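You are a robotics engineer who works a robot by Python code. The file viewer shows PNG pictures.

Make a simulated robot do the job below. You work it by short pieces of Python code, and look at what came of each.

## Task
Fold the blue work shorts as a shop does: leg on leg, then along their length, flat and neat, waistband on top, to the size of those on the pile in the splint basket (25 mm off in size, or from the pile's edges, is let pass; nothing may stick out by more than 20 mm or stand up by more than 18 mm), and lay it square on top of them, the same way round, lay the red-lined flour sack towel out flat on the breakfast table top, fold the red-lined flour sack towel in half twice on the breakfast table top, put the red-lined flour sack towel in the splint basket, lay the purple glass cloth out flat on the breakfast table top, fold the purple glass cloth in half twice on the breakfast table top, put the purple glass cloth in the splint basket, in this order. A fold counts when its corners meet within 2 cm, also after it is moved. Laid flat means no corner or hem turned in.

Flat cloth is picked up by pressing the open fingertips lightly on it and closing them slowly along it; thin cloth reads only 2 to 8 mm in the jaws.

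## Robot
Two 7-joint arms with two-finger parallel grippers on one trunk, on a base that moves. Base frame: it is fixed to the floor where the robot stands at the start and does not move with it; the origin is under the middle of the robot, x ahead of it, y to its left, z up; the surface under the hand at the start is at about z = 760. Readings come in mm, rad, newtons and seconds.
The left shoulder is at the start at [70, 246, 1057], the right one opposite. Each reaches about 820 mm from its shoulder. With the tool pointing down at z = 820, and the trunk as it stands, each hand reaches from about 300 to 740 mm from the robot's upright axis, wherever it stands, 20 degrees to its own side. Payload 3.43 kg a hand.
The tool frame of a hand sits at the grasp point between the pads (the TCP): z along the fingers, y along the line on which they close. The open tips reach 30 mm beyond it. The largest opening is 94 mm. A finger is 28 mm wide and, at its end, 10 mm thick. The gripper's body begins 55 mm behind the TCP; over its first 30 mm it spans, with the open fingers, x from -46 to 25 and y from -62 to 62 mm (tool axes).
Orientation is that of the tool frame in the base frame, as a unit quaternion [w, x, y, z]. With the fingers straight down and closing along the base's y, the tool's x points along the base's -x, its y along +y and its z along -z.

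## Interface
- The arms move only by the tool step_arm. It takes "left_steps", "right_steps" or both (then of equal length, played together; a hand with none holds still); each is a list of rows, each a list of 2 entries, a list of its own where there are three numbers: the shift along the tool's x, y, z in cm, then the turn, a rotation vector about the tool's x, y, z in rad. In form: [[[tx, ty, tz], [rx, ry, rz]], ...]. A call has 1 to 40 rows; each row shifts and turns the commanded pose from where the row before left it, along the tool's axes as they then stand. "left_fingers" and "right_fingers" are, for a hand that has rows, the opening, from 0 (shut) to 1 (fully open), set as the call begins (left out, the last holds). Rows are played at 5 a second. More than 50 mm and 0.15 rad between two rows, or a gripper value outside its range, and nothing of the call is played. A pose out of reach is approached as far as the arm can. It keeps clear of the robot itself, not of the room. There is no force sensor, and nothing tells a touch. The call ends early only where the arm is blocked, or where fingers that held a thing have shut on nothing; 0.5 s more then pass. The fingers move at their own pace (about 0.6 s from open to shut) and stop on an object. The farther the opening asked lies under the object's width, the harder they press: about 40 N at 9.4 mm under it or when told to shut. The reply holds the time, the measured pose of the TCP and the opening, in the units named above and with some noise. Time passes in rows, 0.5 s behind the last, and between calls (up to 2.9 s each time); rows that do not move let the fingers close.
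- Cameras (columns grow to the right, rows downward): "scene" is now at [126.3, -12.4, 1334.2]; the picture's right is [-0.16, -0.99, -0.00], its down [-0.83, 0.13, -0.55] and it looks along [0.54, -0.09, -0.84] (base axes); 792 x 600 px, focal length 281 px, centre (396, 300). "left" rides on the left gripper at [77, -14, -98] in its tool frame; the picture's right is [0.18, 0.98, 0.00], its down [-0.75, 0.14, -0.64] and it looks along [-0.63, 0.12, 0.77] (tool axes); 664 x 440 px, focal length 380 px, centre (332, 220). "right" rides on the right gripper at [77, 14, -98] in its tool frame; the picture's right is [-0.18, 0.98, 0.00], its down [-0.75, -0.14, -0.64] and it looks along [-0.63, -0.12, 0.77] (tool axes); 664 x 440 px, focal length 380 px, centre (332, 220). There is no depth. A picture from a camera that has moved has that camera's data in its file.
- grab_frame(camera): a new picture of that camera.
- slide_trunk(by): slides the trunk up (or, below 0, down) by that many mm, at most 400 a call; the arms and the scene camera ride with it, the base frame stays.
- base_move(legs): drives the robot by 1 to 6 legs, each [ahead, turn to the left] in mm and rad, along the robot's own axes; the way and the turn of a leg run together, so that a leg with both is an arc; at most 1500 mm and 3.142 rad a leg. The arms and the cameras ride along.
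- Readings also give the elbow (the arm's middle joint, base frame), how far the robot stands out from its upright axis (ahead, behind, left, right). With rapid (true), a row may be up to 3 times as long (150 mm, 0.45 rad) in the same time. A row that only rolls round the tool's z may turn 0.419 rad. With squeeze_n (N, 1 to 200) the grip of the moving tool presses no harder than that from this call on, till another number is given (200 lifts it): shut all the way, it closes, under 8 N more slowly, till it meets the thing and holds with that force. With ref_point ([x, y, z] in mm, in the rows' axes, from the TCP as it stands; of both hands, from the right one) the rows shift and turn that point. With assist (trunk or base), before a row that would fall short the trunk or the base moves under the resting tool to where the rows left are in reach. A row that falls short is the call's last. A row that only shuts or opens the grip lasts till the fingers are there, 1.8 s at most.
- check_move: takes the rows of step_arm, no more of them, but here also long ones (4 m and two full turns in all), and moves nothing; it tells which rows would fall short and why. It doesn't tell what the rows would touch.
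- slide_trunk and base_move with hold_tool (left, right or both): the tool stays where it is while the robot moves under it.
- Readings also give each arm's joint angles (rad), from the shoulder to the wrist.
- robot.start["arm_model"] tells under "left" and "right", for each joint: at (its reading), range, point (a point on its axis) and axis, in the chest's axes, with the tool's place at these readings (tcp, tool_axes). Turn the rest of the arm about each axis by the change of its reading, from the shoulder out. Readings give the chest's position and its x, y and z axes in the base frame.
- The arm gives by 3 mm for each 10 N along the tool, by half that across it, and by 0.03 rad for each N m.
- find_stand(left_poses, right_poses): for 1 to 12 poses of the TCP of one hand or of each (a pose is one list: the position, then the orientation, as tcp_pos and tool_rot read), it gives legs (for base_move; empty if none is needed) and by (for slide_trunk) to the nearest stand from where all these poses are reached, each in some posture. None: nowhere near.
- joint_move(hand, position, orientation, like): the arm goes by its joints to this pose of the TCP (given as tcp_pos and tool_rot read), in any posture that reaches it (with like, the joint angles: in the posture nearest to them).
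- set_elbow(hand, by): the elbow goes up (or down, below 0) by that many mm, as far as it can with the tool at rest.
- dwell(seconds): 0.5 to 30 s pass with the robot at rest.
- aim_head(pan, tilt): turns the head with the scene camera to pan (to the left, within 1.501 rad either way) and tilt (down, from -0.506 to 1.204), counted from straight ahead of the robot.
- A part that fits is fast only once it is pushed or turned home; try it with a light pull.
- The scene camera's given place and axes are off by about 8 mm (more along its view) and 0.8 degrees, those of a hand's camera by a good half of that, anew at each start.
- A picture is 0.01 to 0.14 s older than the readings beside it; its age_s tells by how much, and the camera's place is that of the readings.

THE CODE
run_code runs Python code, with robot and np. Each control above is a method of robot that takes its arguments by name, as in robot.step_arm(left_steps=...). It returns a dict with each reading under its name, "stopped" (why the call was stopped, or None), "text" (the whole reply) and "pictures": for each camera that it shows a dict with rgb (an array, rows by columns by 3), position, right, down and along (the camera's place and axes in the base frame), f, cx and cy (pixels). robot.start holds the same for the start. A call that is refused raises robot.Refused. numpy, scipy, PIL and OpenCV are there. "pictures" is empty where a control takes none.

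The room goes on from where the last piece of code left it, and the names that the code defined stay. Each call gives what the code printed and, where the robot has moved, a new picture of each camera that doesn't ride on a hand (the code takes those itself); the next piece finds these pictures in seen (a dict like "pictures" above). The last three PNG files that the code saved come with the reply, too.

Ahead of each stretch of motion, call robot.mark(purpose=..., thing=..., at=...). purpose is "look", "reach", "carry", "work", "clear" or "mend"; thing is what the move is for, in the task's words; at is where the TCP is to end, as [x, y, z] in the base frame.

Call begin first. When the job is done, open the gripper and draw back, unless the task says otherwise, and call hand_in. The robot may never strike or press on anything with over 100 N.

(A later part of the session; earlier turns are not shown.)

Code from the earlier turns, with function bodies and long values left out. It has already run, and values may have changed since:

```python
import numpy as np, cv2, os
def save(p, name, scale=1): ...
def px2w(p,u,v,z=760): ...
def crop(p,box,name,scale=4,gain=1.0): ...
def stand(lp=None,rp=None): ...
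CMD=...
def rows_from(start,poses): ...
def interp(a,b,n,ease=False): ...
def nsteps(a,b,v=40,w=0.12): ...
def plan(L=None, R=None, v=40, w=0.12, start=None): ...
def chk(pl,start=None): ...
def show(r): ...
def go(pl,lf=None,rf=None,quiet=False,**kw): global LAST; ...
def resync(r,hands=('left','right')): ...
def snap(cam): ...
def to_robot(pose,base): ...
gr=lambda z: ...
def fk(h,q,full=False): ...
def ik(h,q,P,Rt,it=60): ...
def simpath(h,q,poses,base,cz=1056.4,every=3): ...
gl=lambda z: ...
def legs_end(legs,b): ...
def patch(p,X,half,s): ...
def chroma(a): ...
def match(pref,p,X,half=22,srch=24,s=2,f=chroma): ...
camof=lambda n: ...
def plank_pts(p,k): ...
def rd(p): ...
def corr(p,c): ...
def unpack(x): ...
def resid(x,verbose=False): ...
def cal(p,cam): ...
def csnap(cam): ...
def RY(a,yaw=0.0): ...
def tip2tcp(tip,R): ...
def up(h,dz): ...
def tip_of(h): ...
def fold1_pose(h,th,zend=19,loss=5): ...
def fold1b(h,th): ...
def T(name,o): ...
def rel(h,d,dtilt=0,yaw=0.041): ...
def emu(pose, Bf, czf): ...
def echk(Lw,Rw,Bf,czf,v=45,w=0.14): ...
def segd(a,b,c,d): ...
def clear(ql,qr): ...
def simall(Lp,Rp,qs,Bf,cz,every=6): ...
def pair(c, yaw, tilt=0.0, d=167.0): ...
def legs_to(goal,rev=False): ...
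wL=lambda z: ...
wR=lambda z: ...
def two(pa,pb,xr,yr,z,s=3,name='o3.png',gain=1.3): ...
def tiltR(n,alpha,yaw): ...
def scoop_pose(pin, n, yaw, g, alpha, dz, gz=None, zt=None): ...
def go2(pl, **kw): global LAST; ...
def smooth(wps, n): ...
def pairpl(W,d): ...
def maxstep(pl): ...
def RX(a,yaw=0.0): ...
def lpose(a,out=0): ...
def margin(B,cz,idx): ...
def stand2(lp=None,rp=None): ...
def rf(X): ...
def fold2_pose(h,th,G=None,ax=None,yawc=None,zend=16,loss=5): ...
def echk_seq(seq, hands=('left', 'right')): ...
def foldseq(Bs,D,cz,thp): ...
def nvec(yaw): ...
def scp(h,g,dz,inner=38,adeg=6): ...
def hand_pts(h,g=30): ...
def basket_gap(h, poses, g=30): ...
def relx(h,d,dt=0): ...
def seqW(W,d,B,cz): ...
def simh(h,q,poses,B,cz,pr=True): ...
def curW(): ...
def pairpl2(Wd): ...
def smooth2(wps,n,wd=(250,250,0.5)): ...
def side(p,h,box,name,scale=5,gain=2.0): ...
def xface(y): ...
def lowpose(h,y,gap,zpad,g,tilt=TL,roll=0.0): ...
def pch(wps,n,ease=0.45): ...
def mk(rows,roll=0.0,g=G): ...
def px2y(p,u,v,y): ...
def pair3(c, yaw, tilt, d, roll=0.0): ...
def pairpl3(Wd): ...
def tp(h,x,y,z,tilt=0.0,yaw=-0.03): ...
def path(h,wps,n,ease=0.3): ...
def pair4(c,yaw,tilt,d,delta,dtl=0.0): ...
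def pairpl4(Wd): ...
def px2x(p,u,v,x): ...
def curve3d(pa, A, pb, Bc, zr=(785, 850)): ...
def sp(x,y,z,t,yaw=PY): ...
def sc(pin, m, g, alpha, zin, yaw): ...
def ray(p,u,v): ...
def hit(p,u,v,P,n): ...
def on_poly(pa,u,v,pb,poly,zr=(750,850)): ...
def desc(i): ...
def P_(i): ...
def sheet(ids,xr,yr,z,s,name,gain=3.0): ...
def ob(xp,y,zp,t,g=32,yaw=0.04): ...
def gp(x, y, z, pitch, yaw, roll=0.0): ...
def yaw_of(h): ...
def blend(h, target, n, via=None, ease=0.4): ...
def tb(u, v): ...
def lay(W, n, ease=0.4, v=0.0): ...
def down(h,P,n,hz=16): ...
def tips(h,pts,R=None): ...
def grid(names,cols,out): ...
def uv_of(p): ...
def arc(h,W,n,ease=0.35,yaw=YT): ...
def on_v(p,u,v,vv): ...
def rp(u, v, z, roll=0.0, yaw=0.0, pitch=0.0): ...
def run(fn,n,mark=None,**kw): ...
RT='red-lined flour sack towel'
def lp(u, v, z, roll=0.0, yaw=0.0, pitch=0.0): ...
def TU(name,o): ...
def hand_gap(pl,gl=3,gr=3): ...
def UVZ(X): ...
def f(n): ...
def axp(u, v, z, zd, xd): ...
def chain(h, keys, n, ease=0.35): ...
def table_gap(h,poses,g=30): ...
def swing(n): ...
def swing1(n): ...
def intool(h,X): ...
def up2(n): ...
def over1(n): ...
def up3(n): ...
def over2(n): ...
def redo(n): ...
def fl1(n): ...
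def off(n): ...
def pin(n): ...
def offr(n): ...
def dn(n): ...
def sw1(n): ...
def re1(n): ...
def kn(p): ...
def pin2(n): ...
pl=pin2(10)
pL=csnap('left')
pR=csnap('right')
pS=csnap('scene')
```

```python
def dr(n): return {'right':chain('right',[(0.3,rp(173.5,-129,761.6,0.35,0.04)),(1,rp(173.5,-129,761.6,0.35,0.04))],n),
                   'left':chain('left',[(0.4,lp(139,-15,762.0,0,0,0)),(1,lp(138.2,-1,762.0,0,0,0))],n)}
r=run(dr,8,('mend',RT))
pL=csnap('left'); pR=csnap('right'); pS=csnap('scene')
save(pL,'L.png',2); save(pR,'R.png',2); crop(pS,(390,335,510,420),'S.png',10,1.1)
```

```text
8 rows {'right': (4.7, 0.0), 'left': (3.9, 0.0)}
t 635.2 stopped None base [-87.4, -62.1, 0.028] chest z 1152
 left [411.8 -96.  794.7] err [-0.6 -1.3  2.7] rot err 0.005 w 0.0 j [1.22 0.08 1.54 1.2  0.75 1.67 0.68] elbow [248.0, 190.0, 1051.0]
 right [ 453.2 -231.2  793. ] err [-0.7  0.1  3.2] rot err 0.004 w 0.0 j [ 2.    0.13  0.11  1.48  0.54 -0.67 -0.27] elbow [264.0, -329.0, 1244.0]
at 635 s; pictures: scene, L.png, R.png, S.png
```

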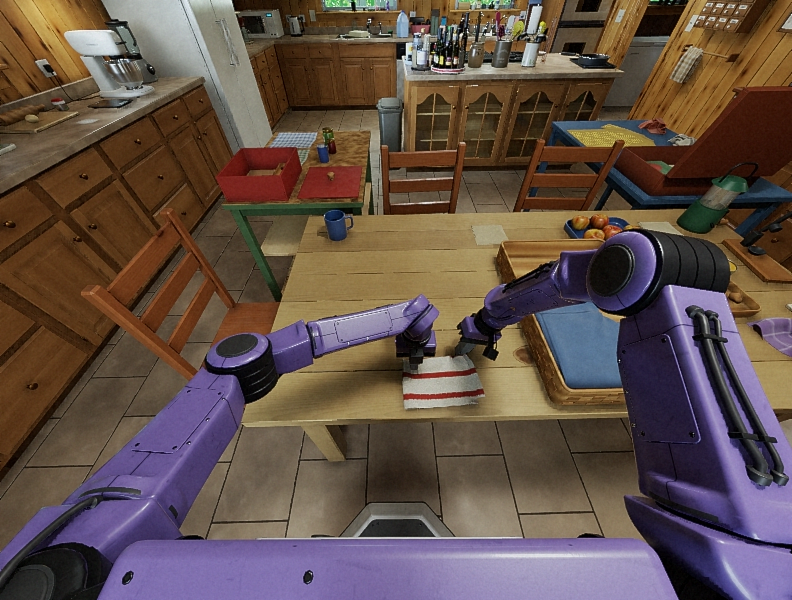

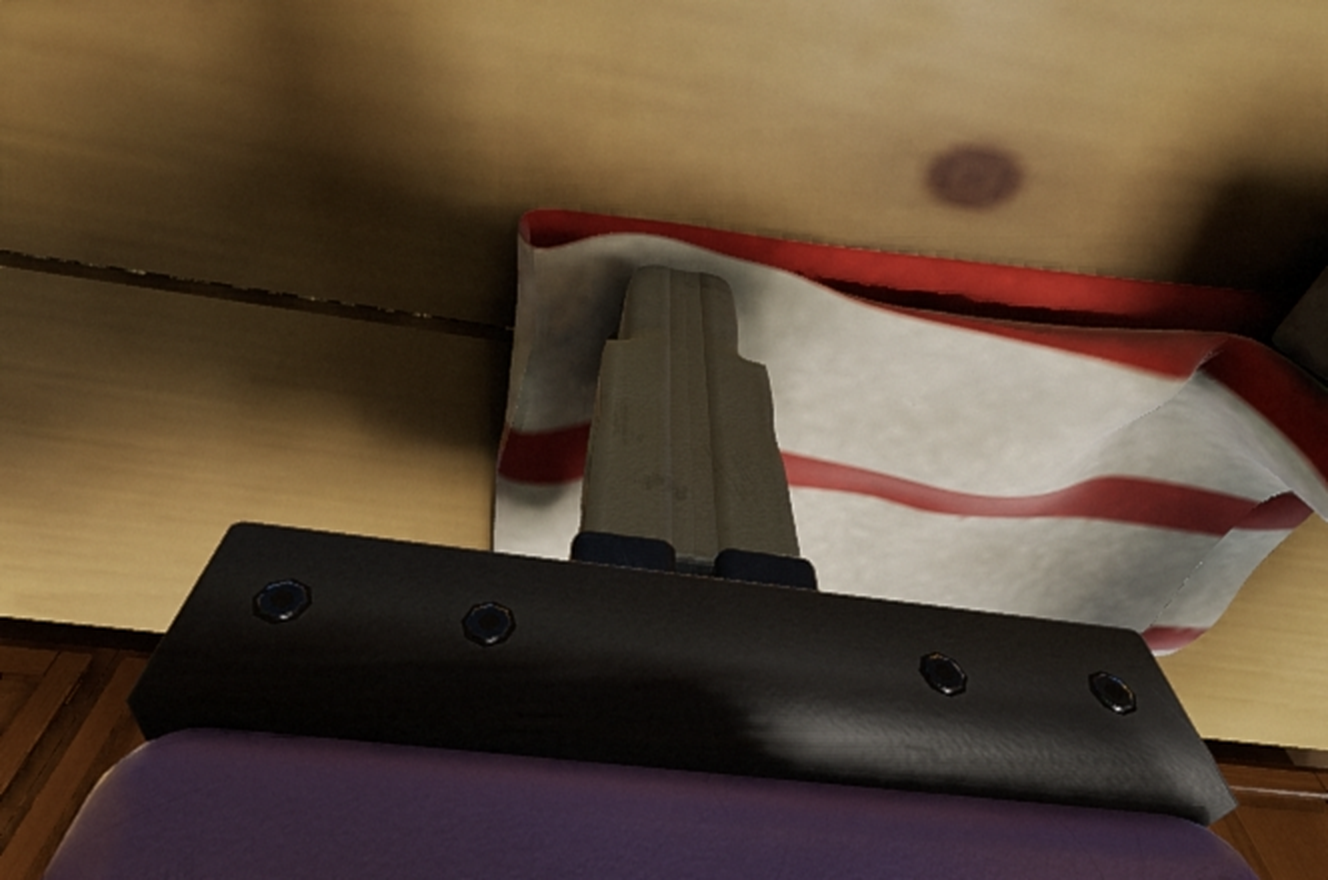

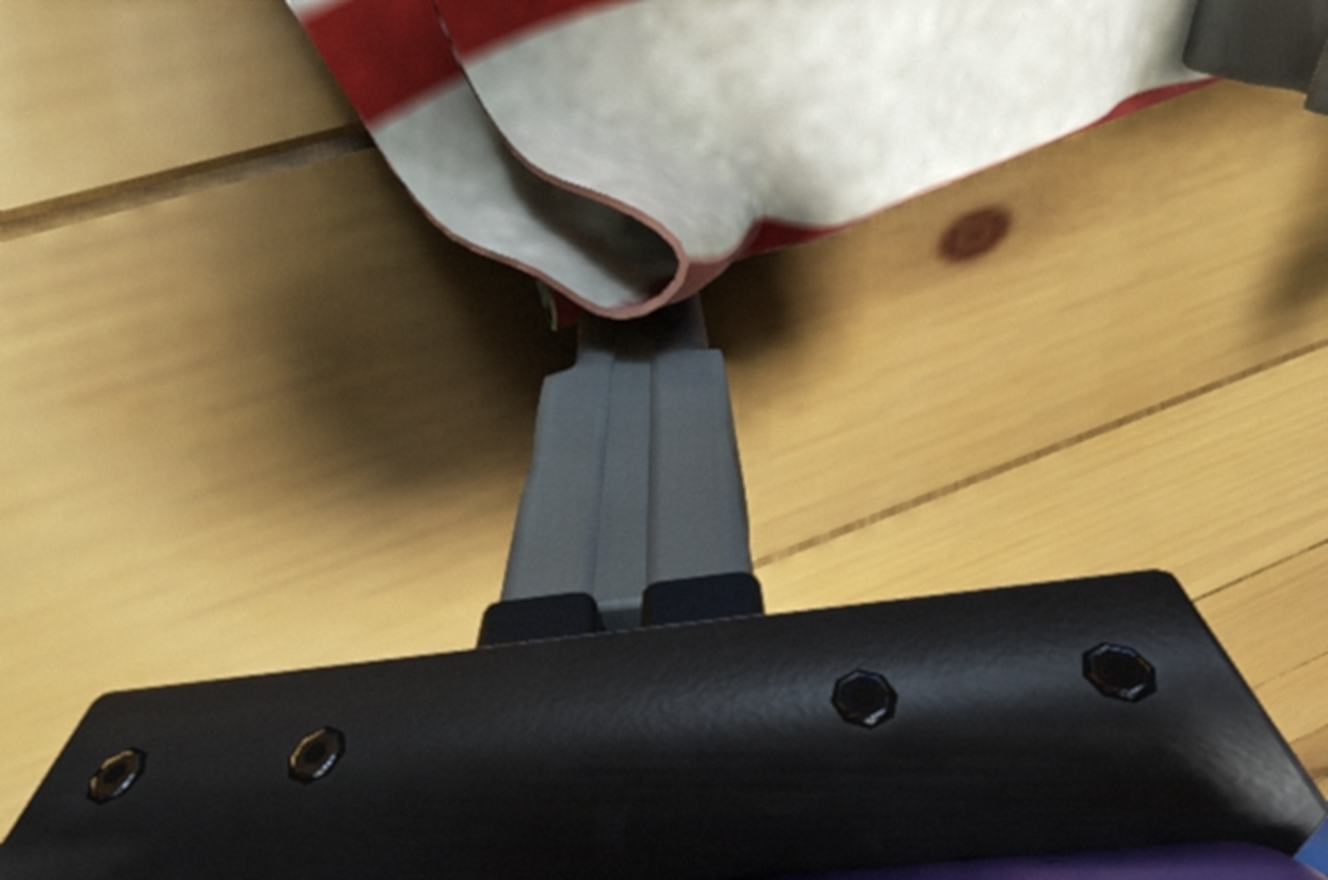

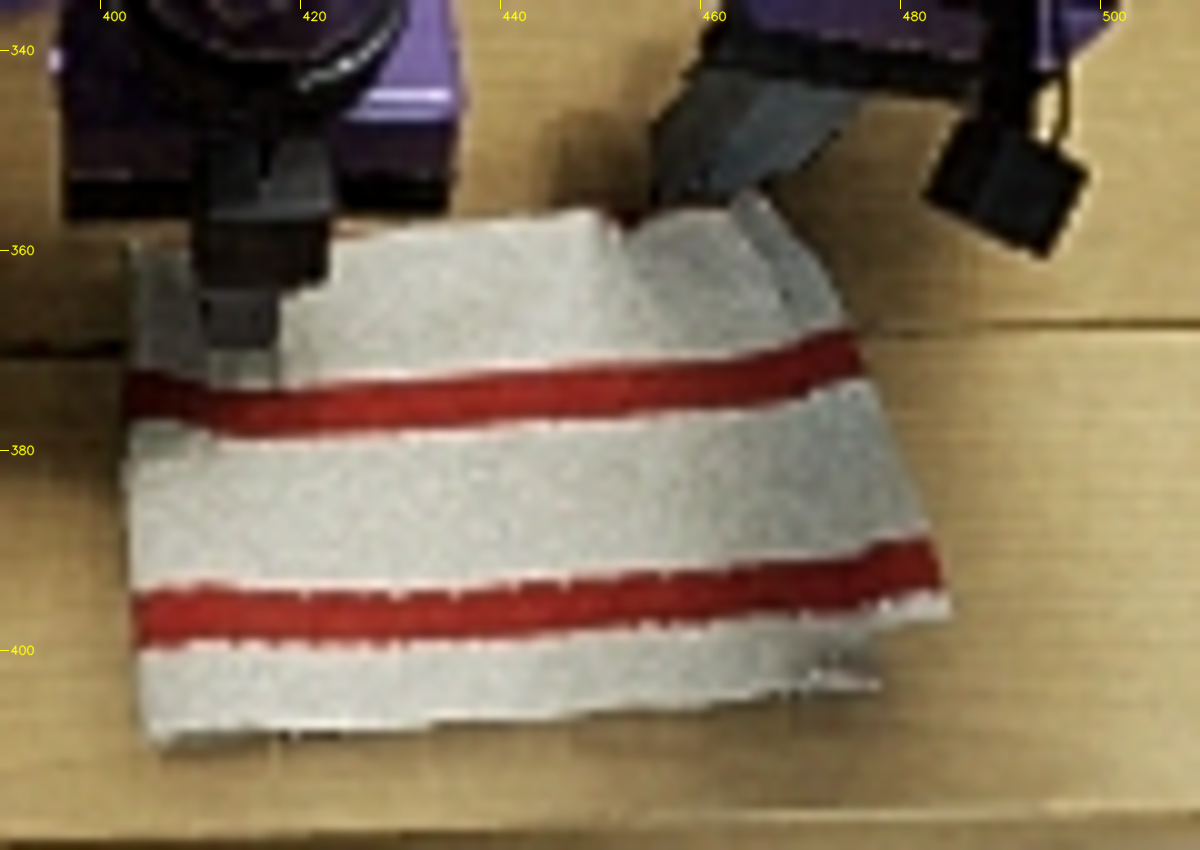

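```python
for nm,px,z in [('T',(485,396.5),760),('Rb?',(478,403.7),759),('B',(476.5,402.8),768),('fold near',(404,408.5),765),('fold far',(402.7,360),770)]:
    print(nm,np.round(uv_of(px2w(pS,*px,z)),1))
for px in [(259,115),(250,230),(247,270)]: print(px,[np.round(uv_of(px2w(pL,*px,z)),1) for z in (765,772)])
print('R rib end',np.round(uv_of(px2w(pR,275,165,761)),1))
crop(pS,(455,385,495,412),'S.png',30,1.3)
```

```text
T [  48.9 -176.7]
Rb? [  31.4 -155.5]
B [  30.3 -149.6]
fold near [21.1 29.5]
fold far [151.5  28.4]
(259, 115) [array([154.6,  30.6]), array([158. ,  29.8])]
(250, 230) [array([96.7, 31.2]), array([103.2,  30.3])]
(247, 270) [array([68.9, 31.4]), array([76.8, 30.5])]
R rib end [ 168.5 -146.5]
at 635 s; pictures: S.png
```

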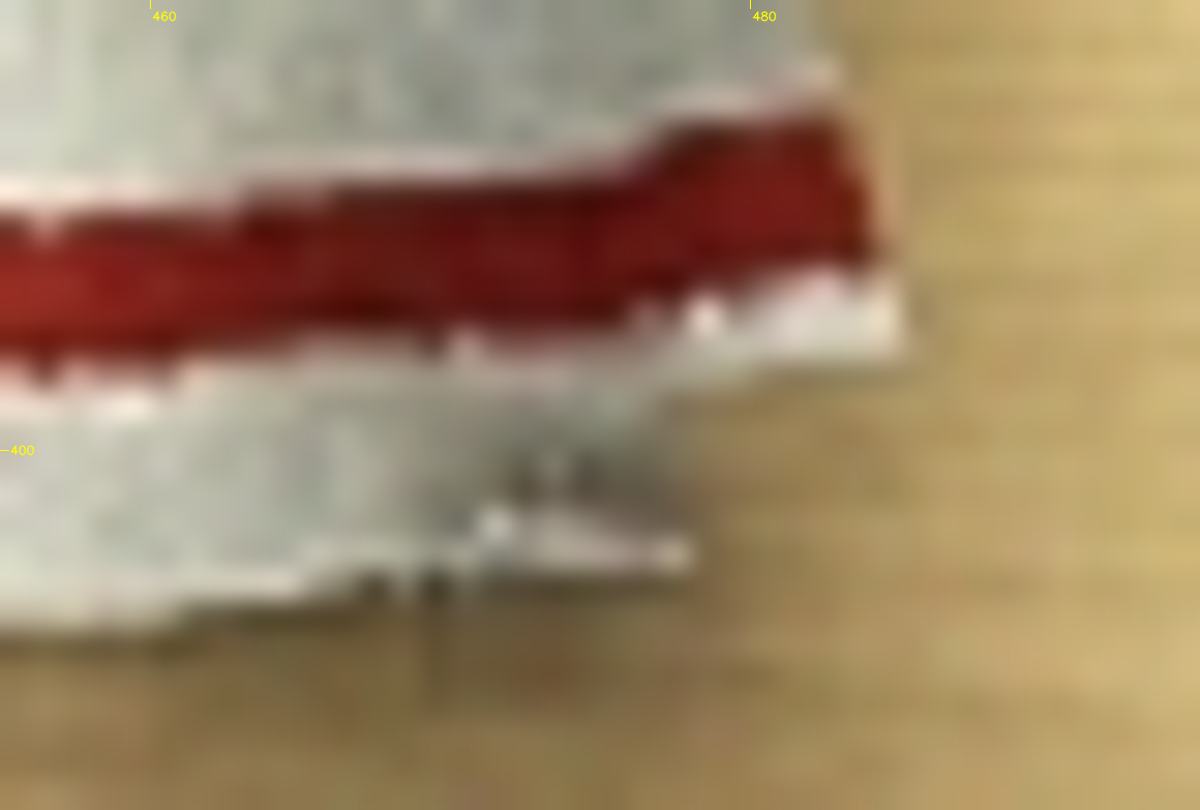

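```python
def re2(n):
    return {'left':chain('left',[(0.22,lp(137,-3,790,-0.05,0,0)),(0.75,lp(35,-62,800,-0.35,0,0)),(1,lp(19,-76,785,-0.42,0.03,0))],n),
            'right':chain('right',[(0.15,rp(180,-133,780,0.35,0.04)),(0.35,rp(178,-150,818,0.35,0.06)),(0.75,rp(90,-180,818,0.4,0.12)),(1,rp(64,-170,788,0.42,0.14))],n)}
pl=re2(12); print(hand_gap(pl,0,0),basket_gap('right',pl['right'],0))
r=run(re2,12,('mend',RT))
pL=csnap('left'); pR=csnap('right'); pS=csnap('scene')
save(pL,'L.png',2); save(pR,'R.png',2); crop(pS,(390,335,510,420),'S.png',10,1.1)
```

```text
[40. 44. 49. 61. 67. 70. 71. 71. 68. 63. 57. 52.] (np.float64(62.9), np.float64(765.1))
12 rows {'left': (28.7, 0.056), 'right': (30.1, 0.019)}
t 638.1 stopped None base [-87.4, -62.1, 0.028] chest z 1153
 left [ 296.5 -164.7  813.8] err [ 0.4 -1.9  1.4] rot err 0.001 w 0.0 j [0.96 0.25 1.69 1.72 0.63 1.42 1.06] elbow [212.0, 239.0, 990.0]
 right [ 346.1 -279.3  815.1] err [-0.4 -0.2 -0.3] rot err 0.002 w 0.0 j [ 2.24  0.41  0.04  1.96  0.44 -0.45 -0.65] elbow [220.0, -410.0, 1294.0]
at 638 s; pictures: scene, L.png, R.png, S.png
```

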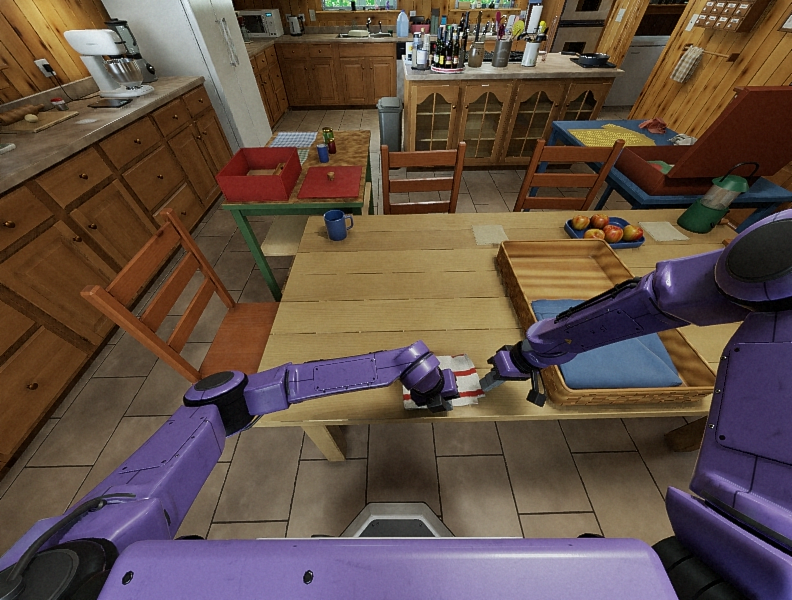

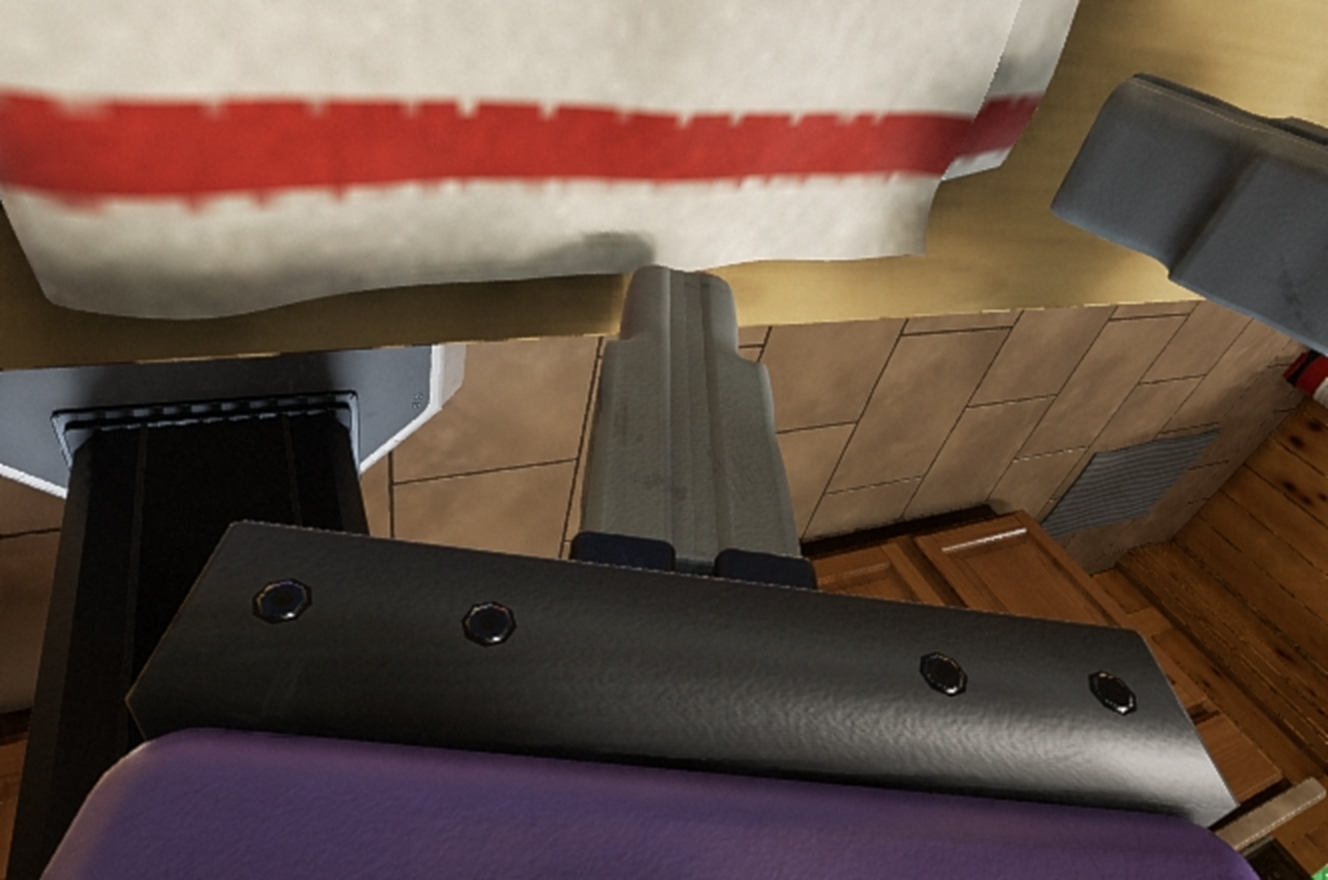

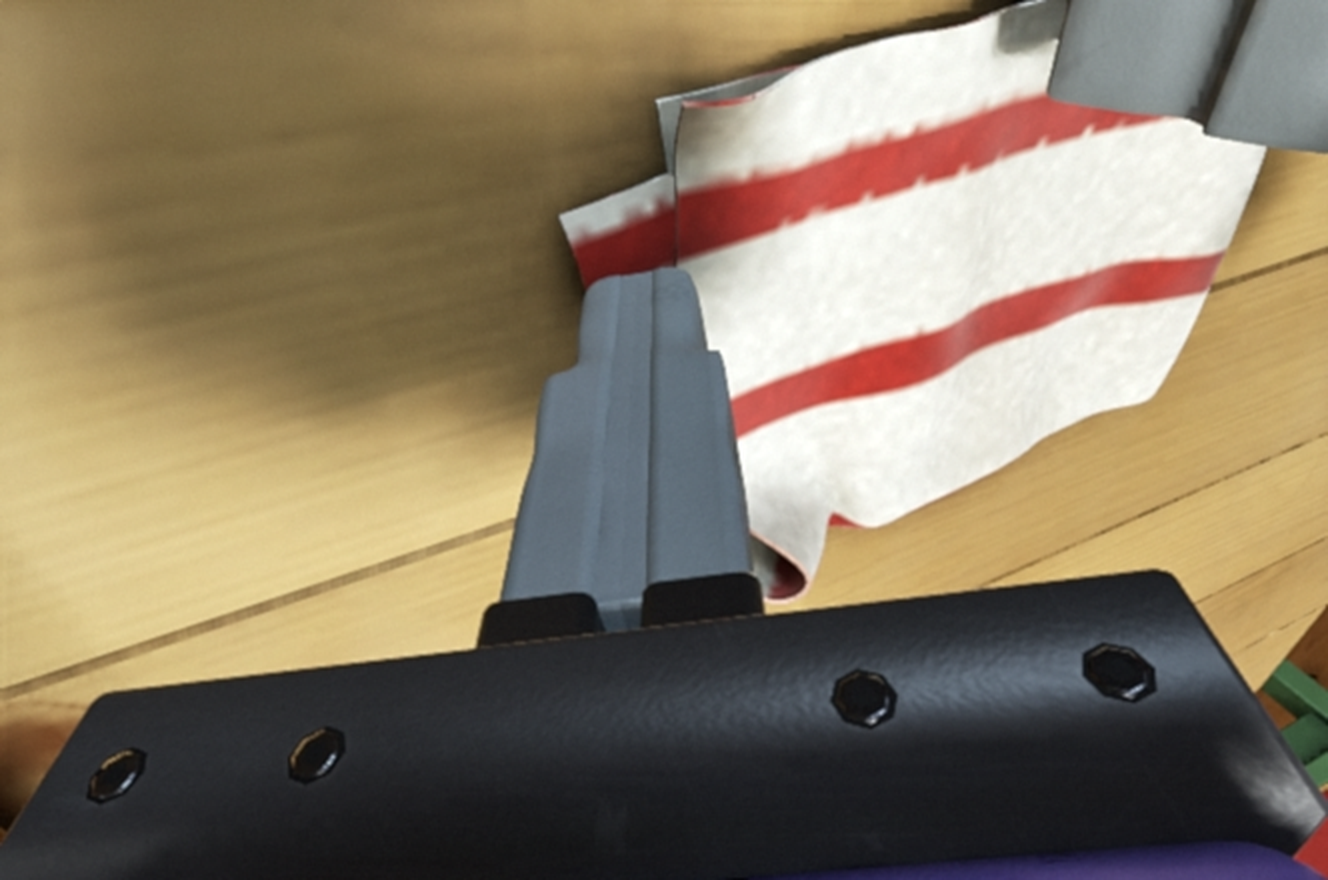

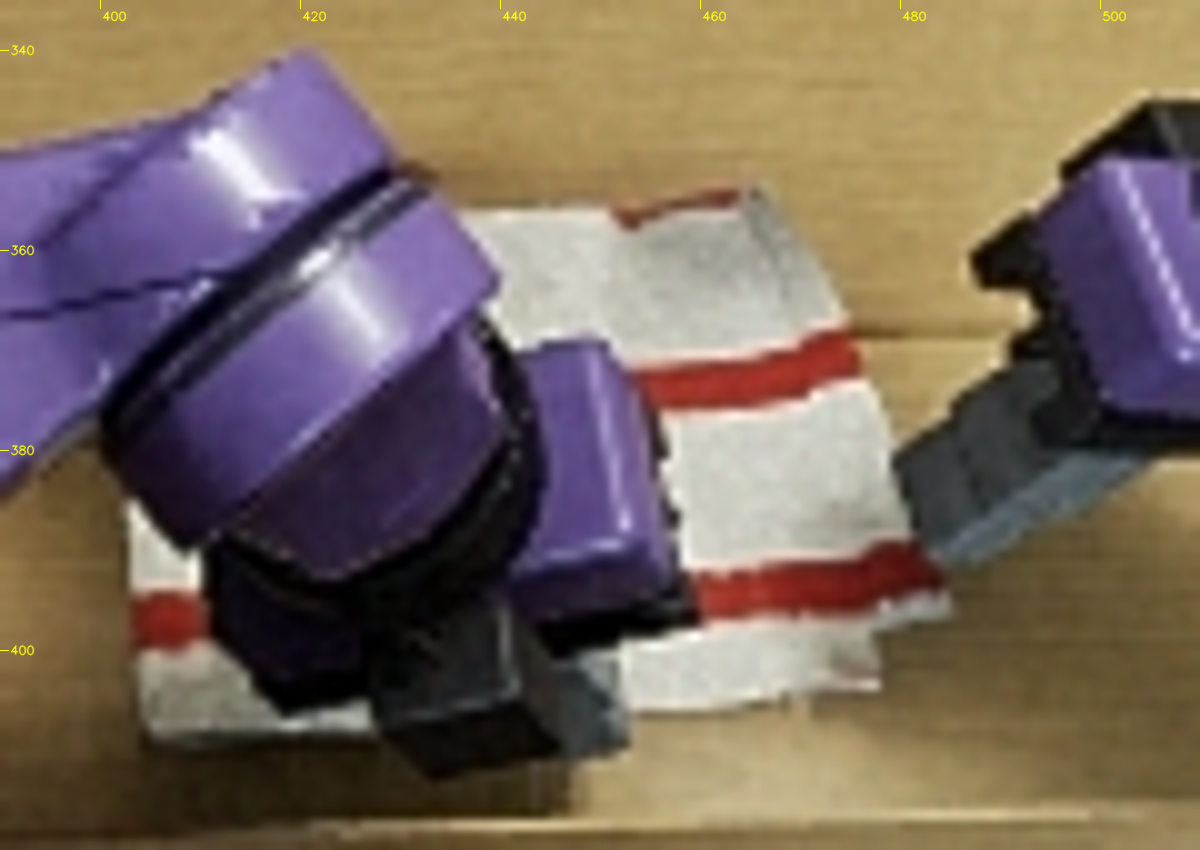

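```python
TU('T',[(pR,279.5,107),(pL,500,82.5)])
TU('B',[(pR,341,51),(pL,462,127)])
print('Rb',np.round(uv_of(px2w(pR,328,49.5,759.5)),1))
for px in [(292,145),(335,87)]: print('T edge',np.round(uv_of(px2w(pR,*px,760)),1))
print('T edge L',np.round(uv_of(px2w(pL,539,2,760)),1),'B edge L',np.round(uv_of(px2w(pL,510,2,763)),1),np.round(uv_of(px2w(pL,480,80,763)),1))
for px in [(200,143),(280,138),(310,136),(370,131)]: print('near edge',np.round(uv_of(px2w(pL,*px,762)),1))
for px in [(450,18),(510,3)]: print('near edge R',np.round(uv_of(px2w(pR,*px,762)),1))
```

```text
T [  48.7 -177.3  760.7] [0.5 0.5]
B [  28.8 -154.2  770.4] [0.5 0.5]
Rb [  31.3 -154.9]
T edge [  67.2 -174.1]
T edge [  46.1 -152.8]
T edge L [  85.7 -176.9] B edge L [  83.9 -156.1] [  49.8 -159.7]
near edge [ 17.4 -28.1]
near edge [ 19.  -61.1]
near edge [ 19.7 -75. ]
near edge [  21.9 -105.8]
near edge R [  26.6 -100.5]
near edge R [ 24.6 -69.2]
at 638 s; pictures: none, as the robot has not moved
```

```python
def dn2(n): return {'left':chain('left',[(1,lp(17.5,-76,762.0,-0.42,0.03,0))],n),'right':chain('right',[(1,rp(65,-165,763.8,0.55,0.08))],n)}
pl=dn2(4); print(hand_gap(pl,0,0))
r=run(dn2,4,('mend',RT))
r=run(lambda n:{'right':chain('right',[(1,rp(51,-152.5,764.0,0.55,0.02))],n)},6,('mend',RT))
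pL=csnap('left'); pR=csnap('right'); pS=csnap('scene')
save(pL,'L.png',2); save(pR,'R.png',2); crop(pS,(390,335,510,420),'S.png',10,1.1)
```

```text
[54. 56. 59. 61.]
4 rows {'left': (6.6, 0.0), 'right': (7.5, 0.041)}
t 639.3 stopped None base [-87.4, -62.1, 0.028] chest z 1153
 left [ 294.6 -164.2  794.9] err [-0.  -1.3  5.5] rot err 0.007 w 0.0 j [0.93 0.24 1.67 1.69 0.61 1.37 1.06] elbow [207.0, 238.0, 983.0]
 right [ 346.9 -277.5  791.9] err [-0.5  0.   2.5] rot err 0.007 w 0.0 j [ 2.11  0.54  0.1   1.87  0.47 -0.52 -0.68] elbow [223.0, -442.1, 1256.0]
6 rows {'right': (3.7, 0.012)}
t 641.0 stopped None base [-87.4, -62.1, 0.028] chest z 1153
 left [ 294.7 -164.2  794.8] err [ 0.1 -1.3  5.4] rot err 0.009 w 0.0 j [0.93 0.24 1.67 1.7  0.61 1.37 1.06] elbow [207.0, 238.0, 982.0]
 right [ 333.6 -266.3  791.6] err [ 0.8 -0.6  2. ] rot err 0.005 w 0.0 j [ 2.12  0.54  0.1   1.92  0.49 -0.47 -0.66] elbow [222.0, -442.0, 1258.0]
at 641 s; pictures: scene, L.png, R.png, S.png
```

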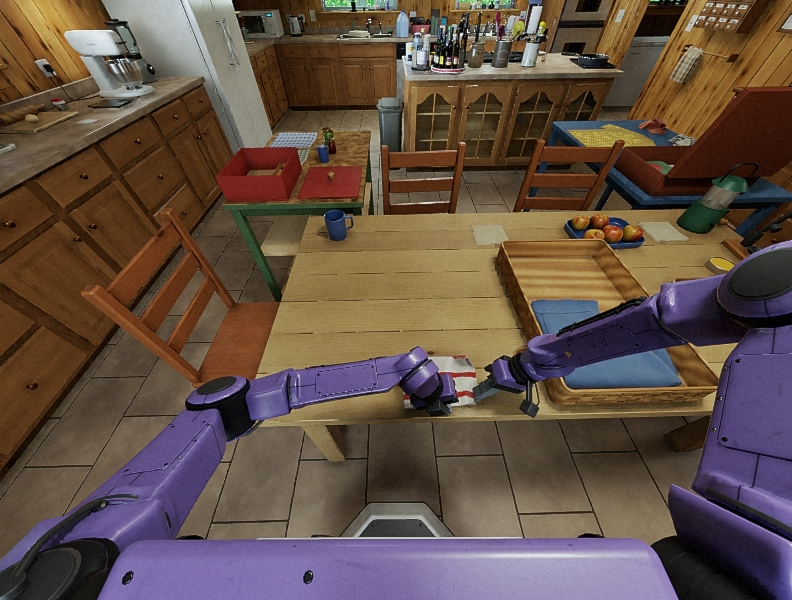

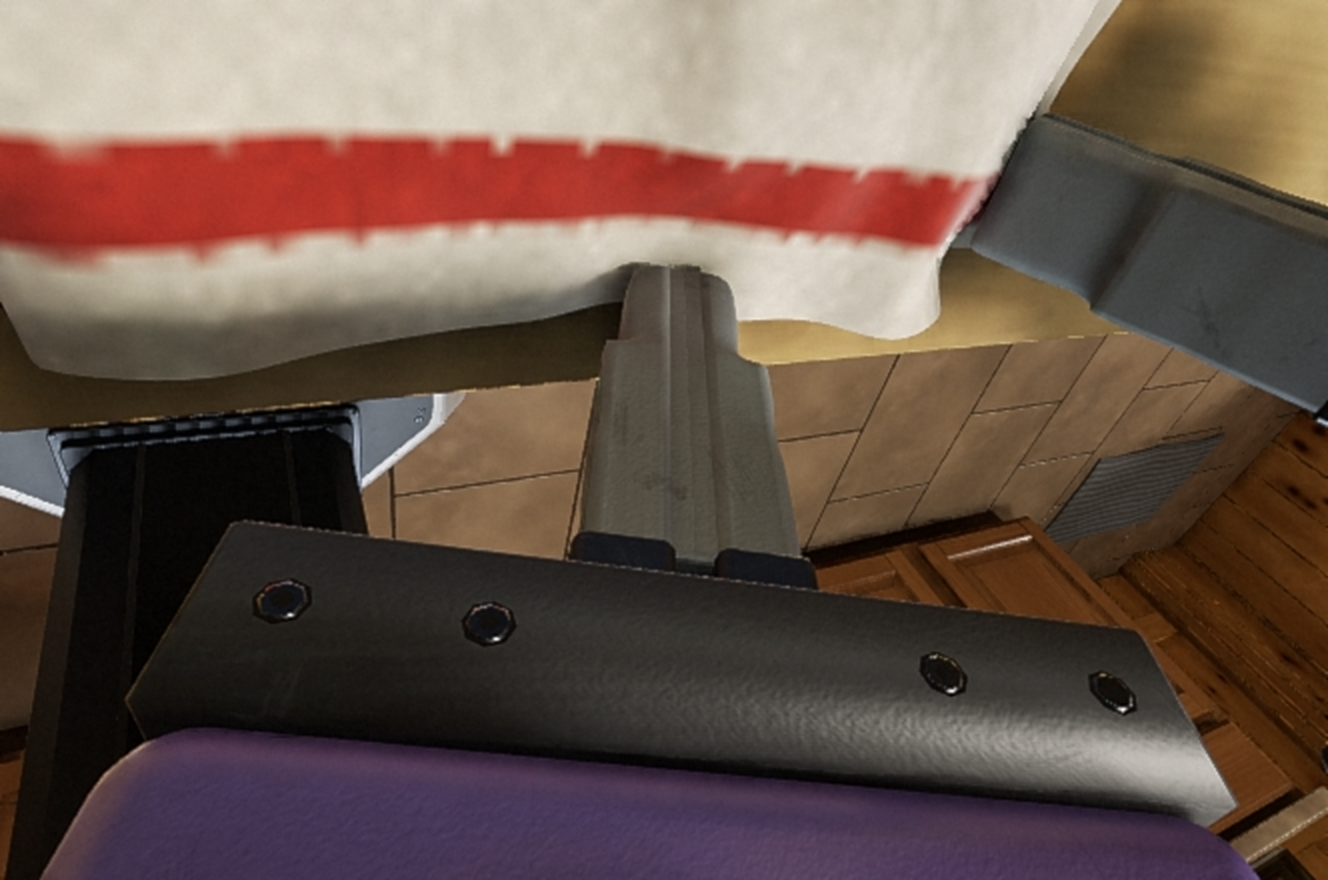

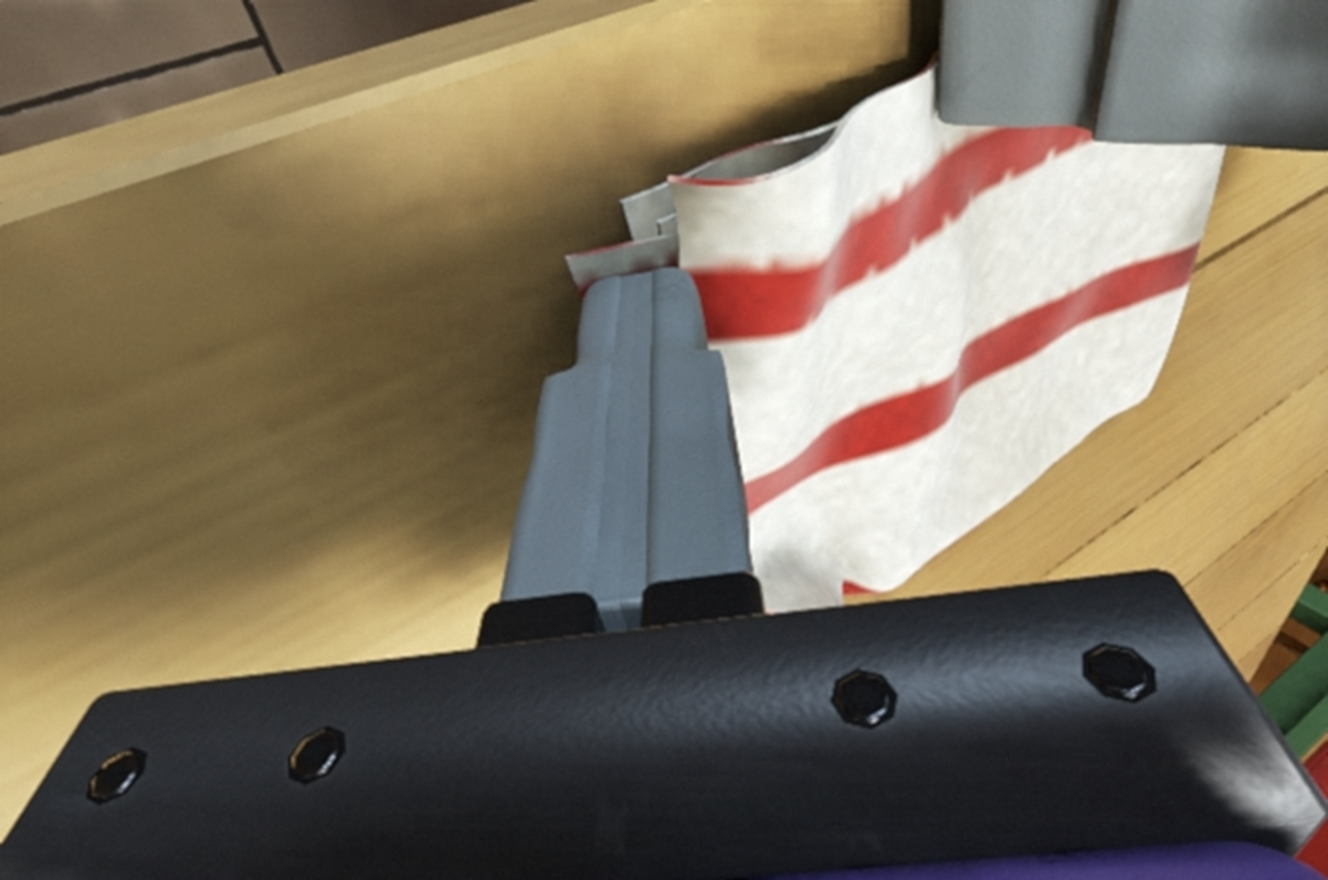

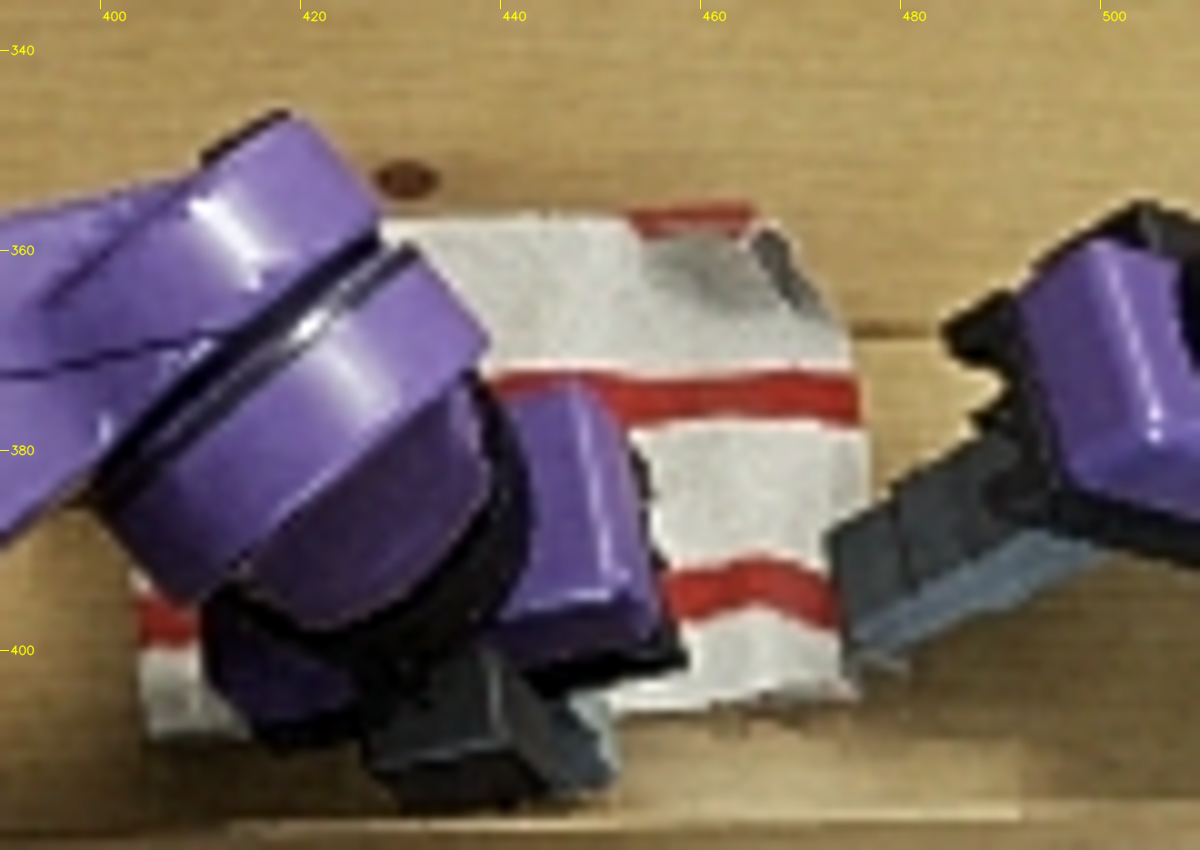

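```python
crop(pR,(260,20,490,180),'Rc.png',5,1.3); crop(pL,(340,40,560,190),'Lc.png',5,1.0)
print('T',np.round(uv_of(px2w(pR,282.5,127.5,762)),1),'Rb',np.round(uv_of(px2w(pR,310.5,100,759.5)),1),'Rt',np.round(uv_of(px2w(pR,329,110,761)),1))
TU('B',[(pR,334,89),(pL,469,157)])
```

```text
T [  32.8 -163.5] Rb [  28.4 -149.9] Rt [  33.9 -144.1]
B [  22.3 -145.7  770.9] [0.9 0.9]
at 641 s; pictures: Rc.png, Lc.png
```

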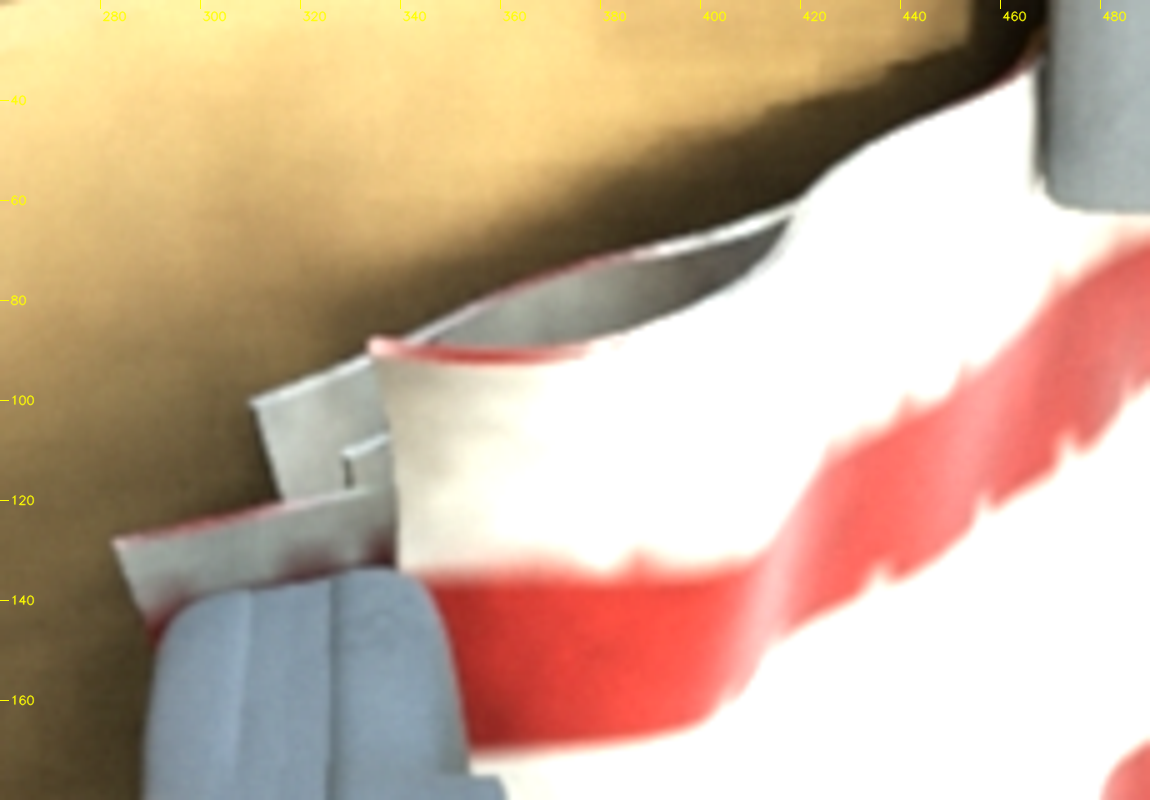

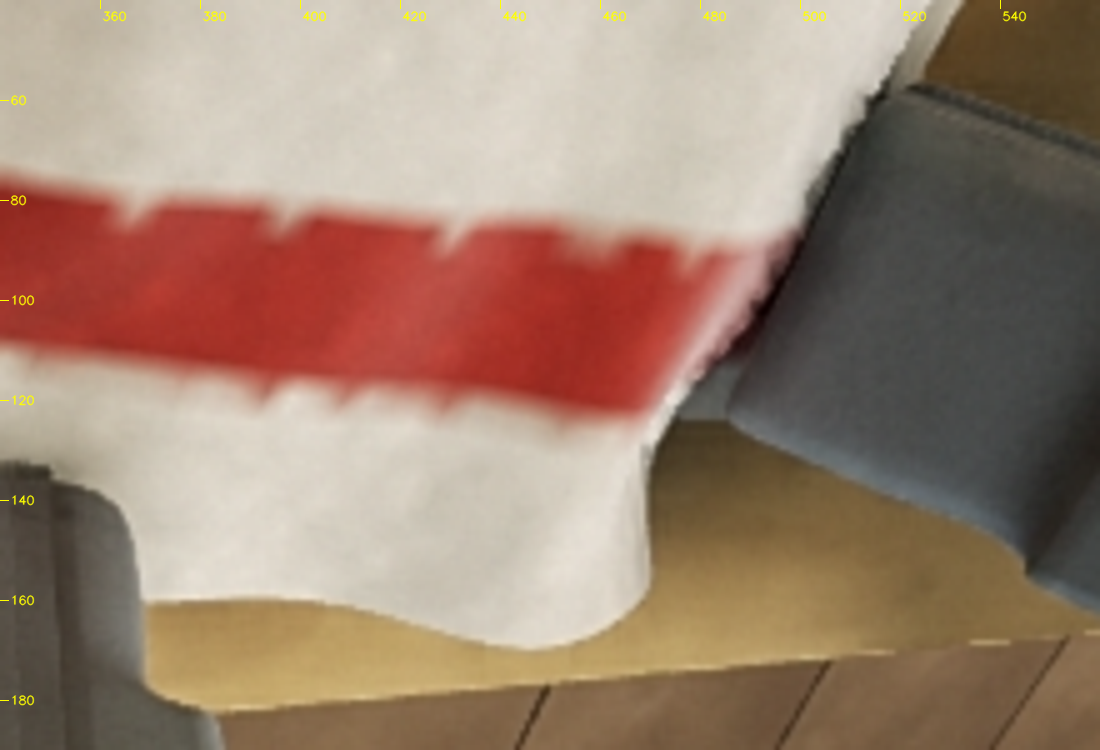

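```python
def re3(n): return {'left':chain('left',[(0.25,lp(19,-74,790,-0.45,0.03,0)),(0.65,lp(80,-92,812,-0.5,0.0,0)),(1,lp(122,-115,805,-0.55,0.0,0))],n)}
pl=re3(10); pl['right']=[CMD['right']]*10; print(hand_gap(pl,0,0))
r=run(re3,10,('mend',RT))
pL=csnap('left'); pR=csnap('right'); pS=csnap('scene')
save(pL,'L.png',2); save(pR,'R.png',2); crop(pS,(390,335,510,420),'S.png',10,1.1)
```

```text
[49. 53. 58. 61. 61. 58. 54. 49. 45. 39.]
10 rows {'left': (24.1, 0.017)}
t 643.8 stopped None base [-87.4, -62.1, 0.028] chest z 1153
 left [ 400.8 -195.3  832.2] err [ 0.2 -1.6  1.6] rot err 0.004 w 0.0 j [1.02 0.09 1.81 1.3  0.87 1.28 0.74] elbow [227.0, 193.0, 1006.0]
 right [ 333.4 -266.1  791.6] err [ 0.6 -0.4  2. ] rot err 0.003 w 0.0 j [ 2.12  0.54  0.1   1.92  0.49 -0.46 -0.66] elbow [221.0, -442.0, 1259.0]
at 644 s; pictures: scene, L.png, R.png, S.png
```

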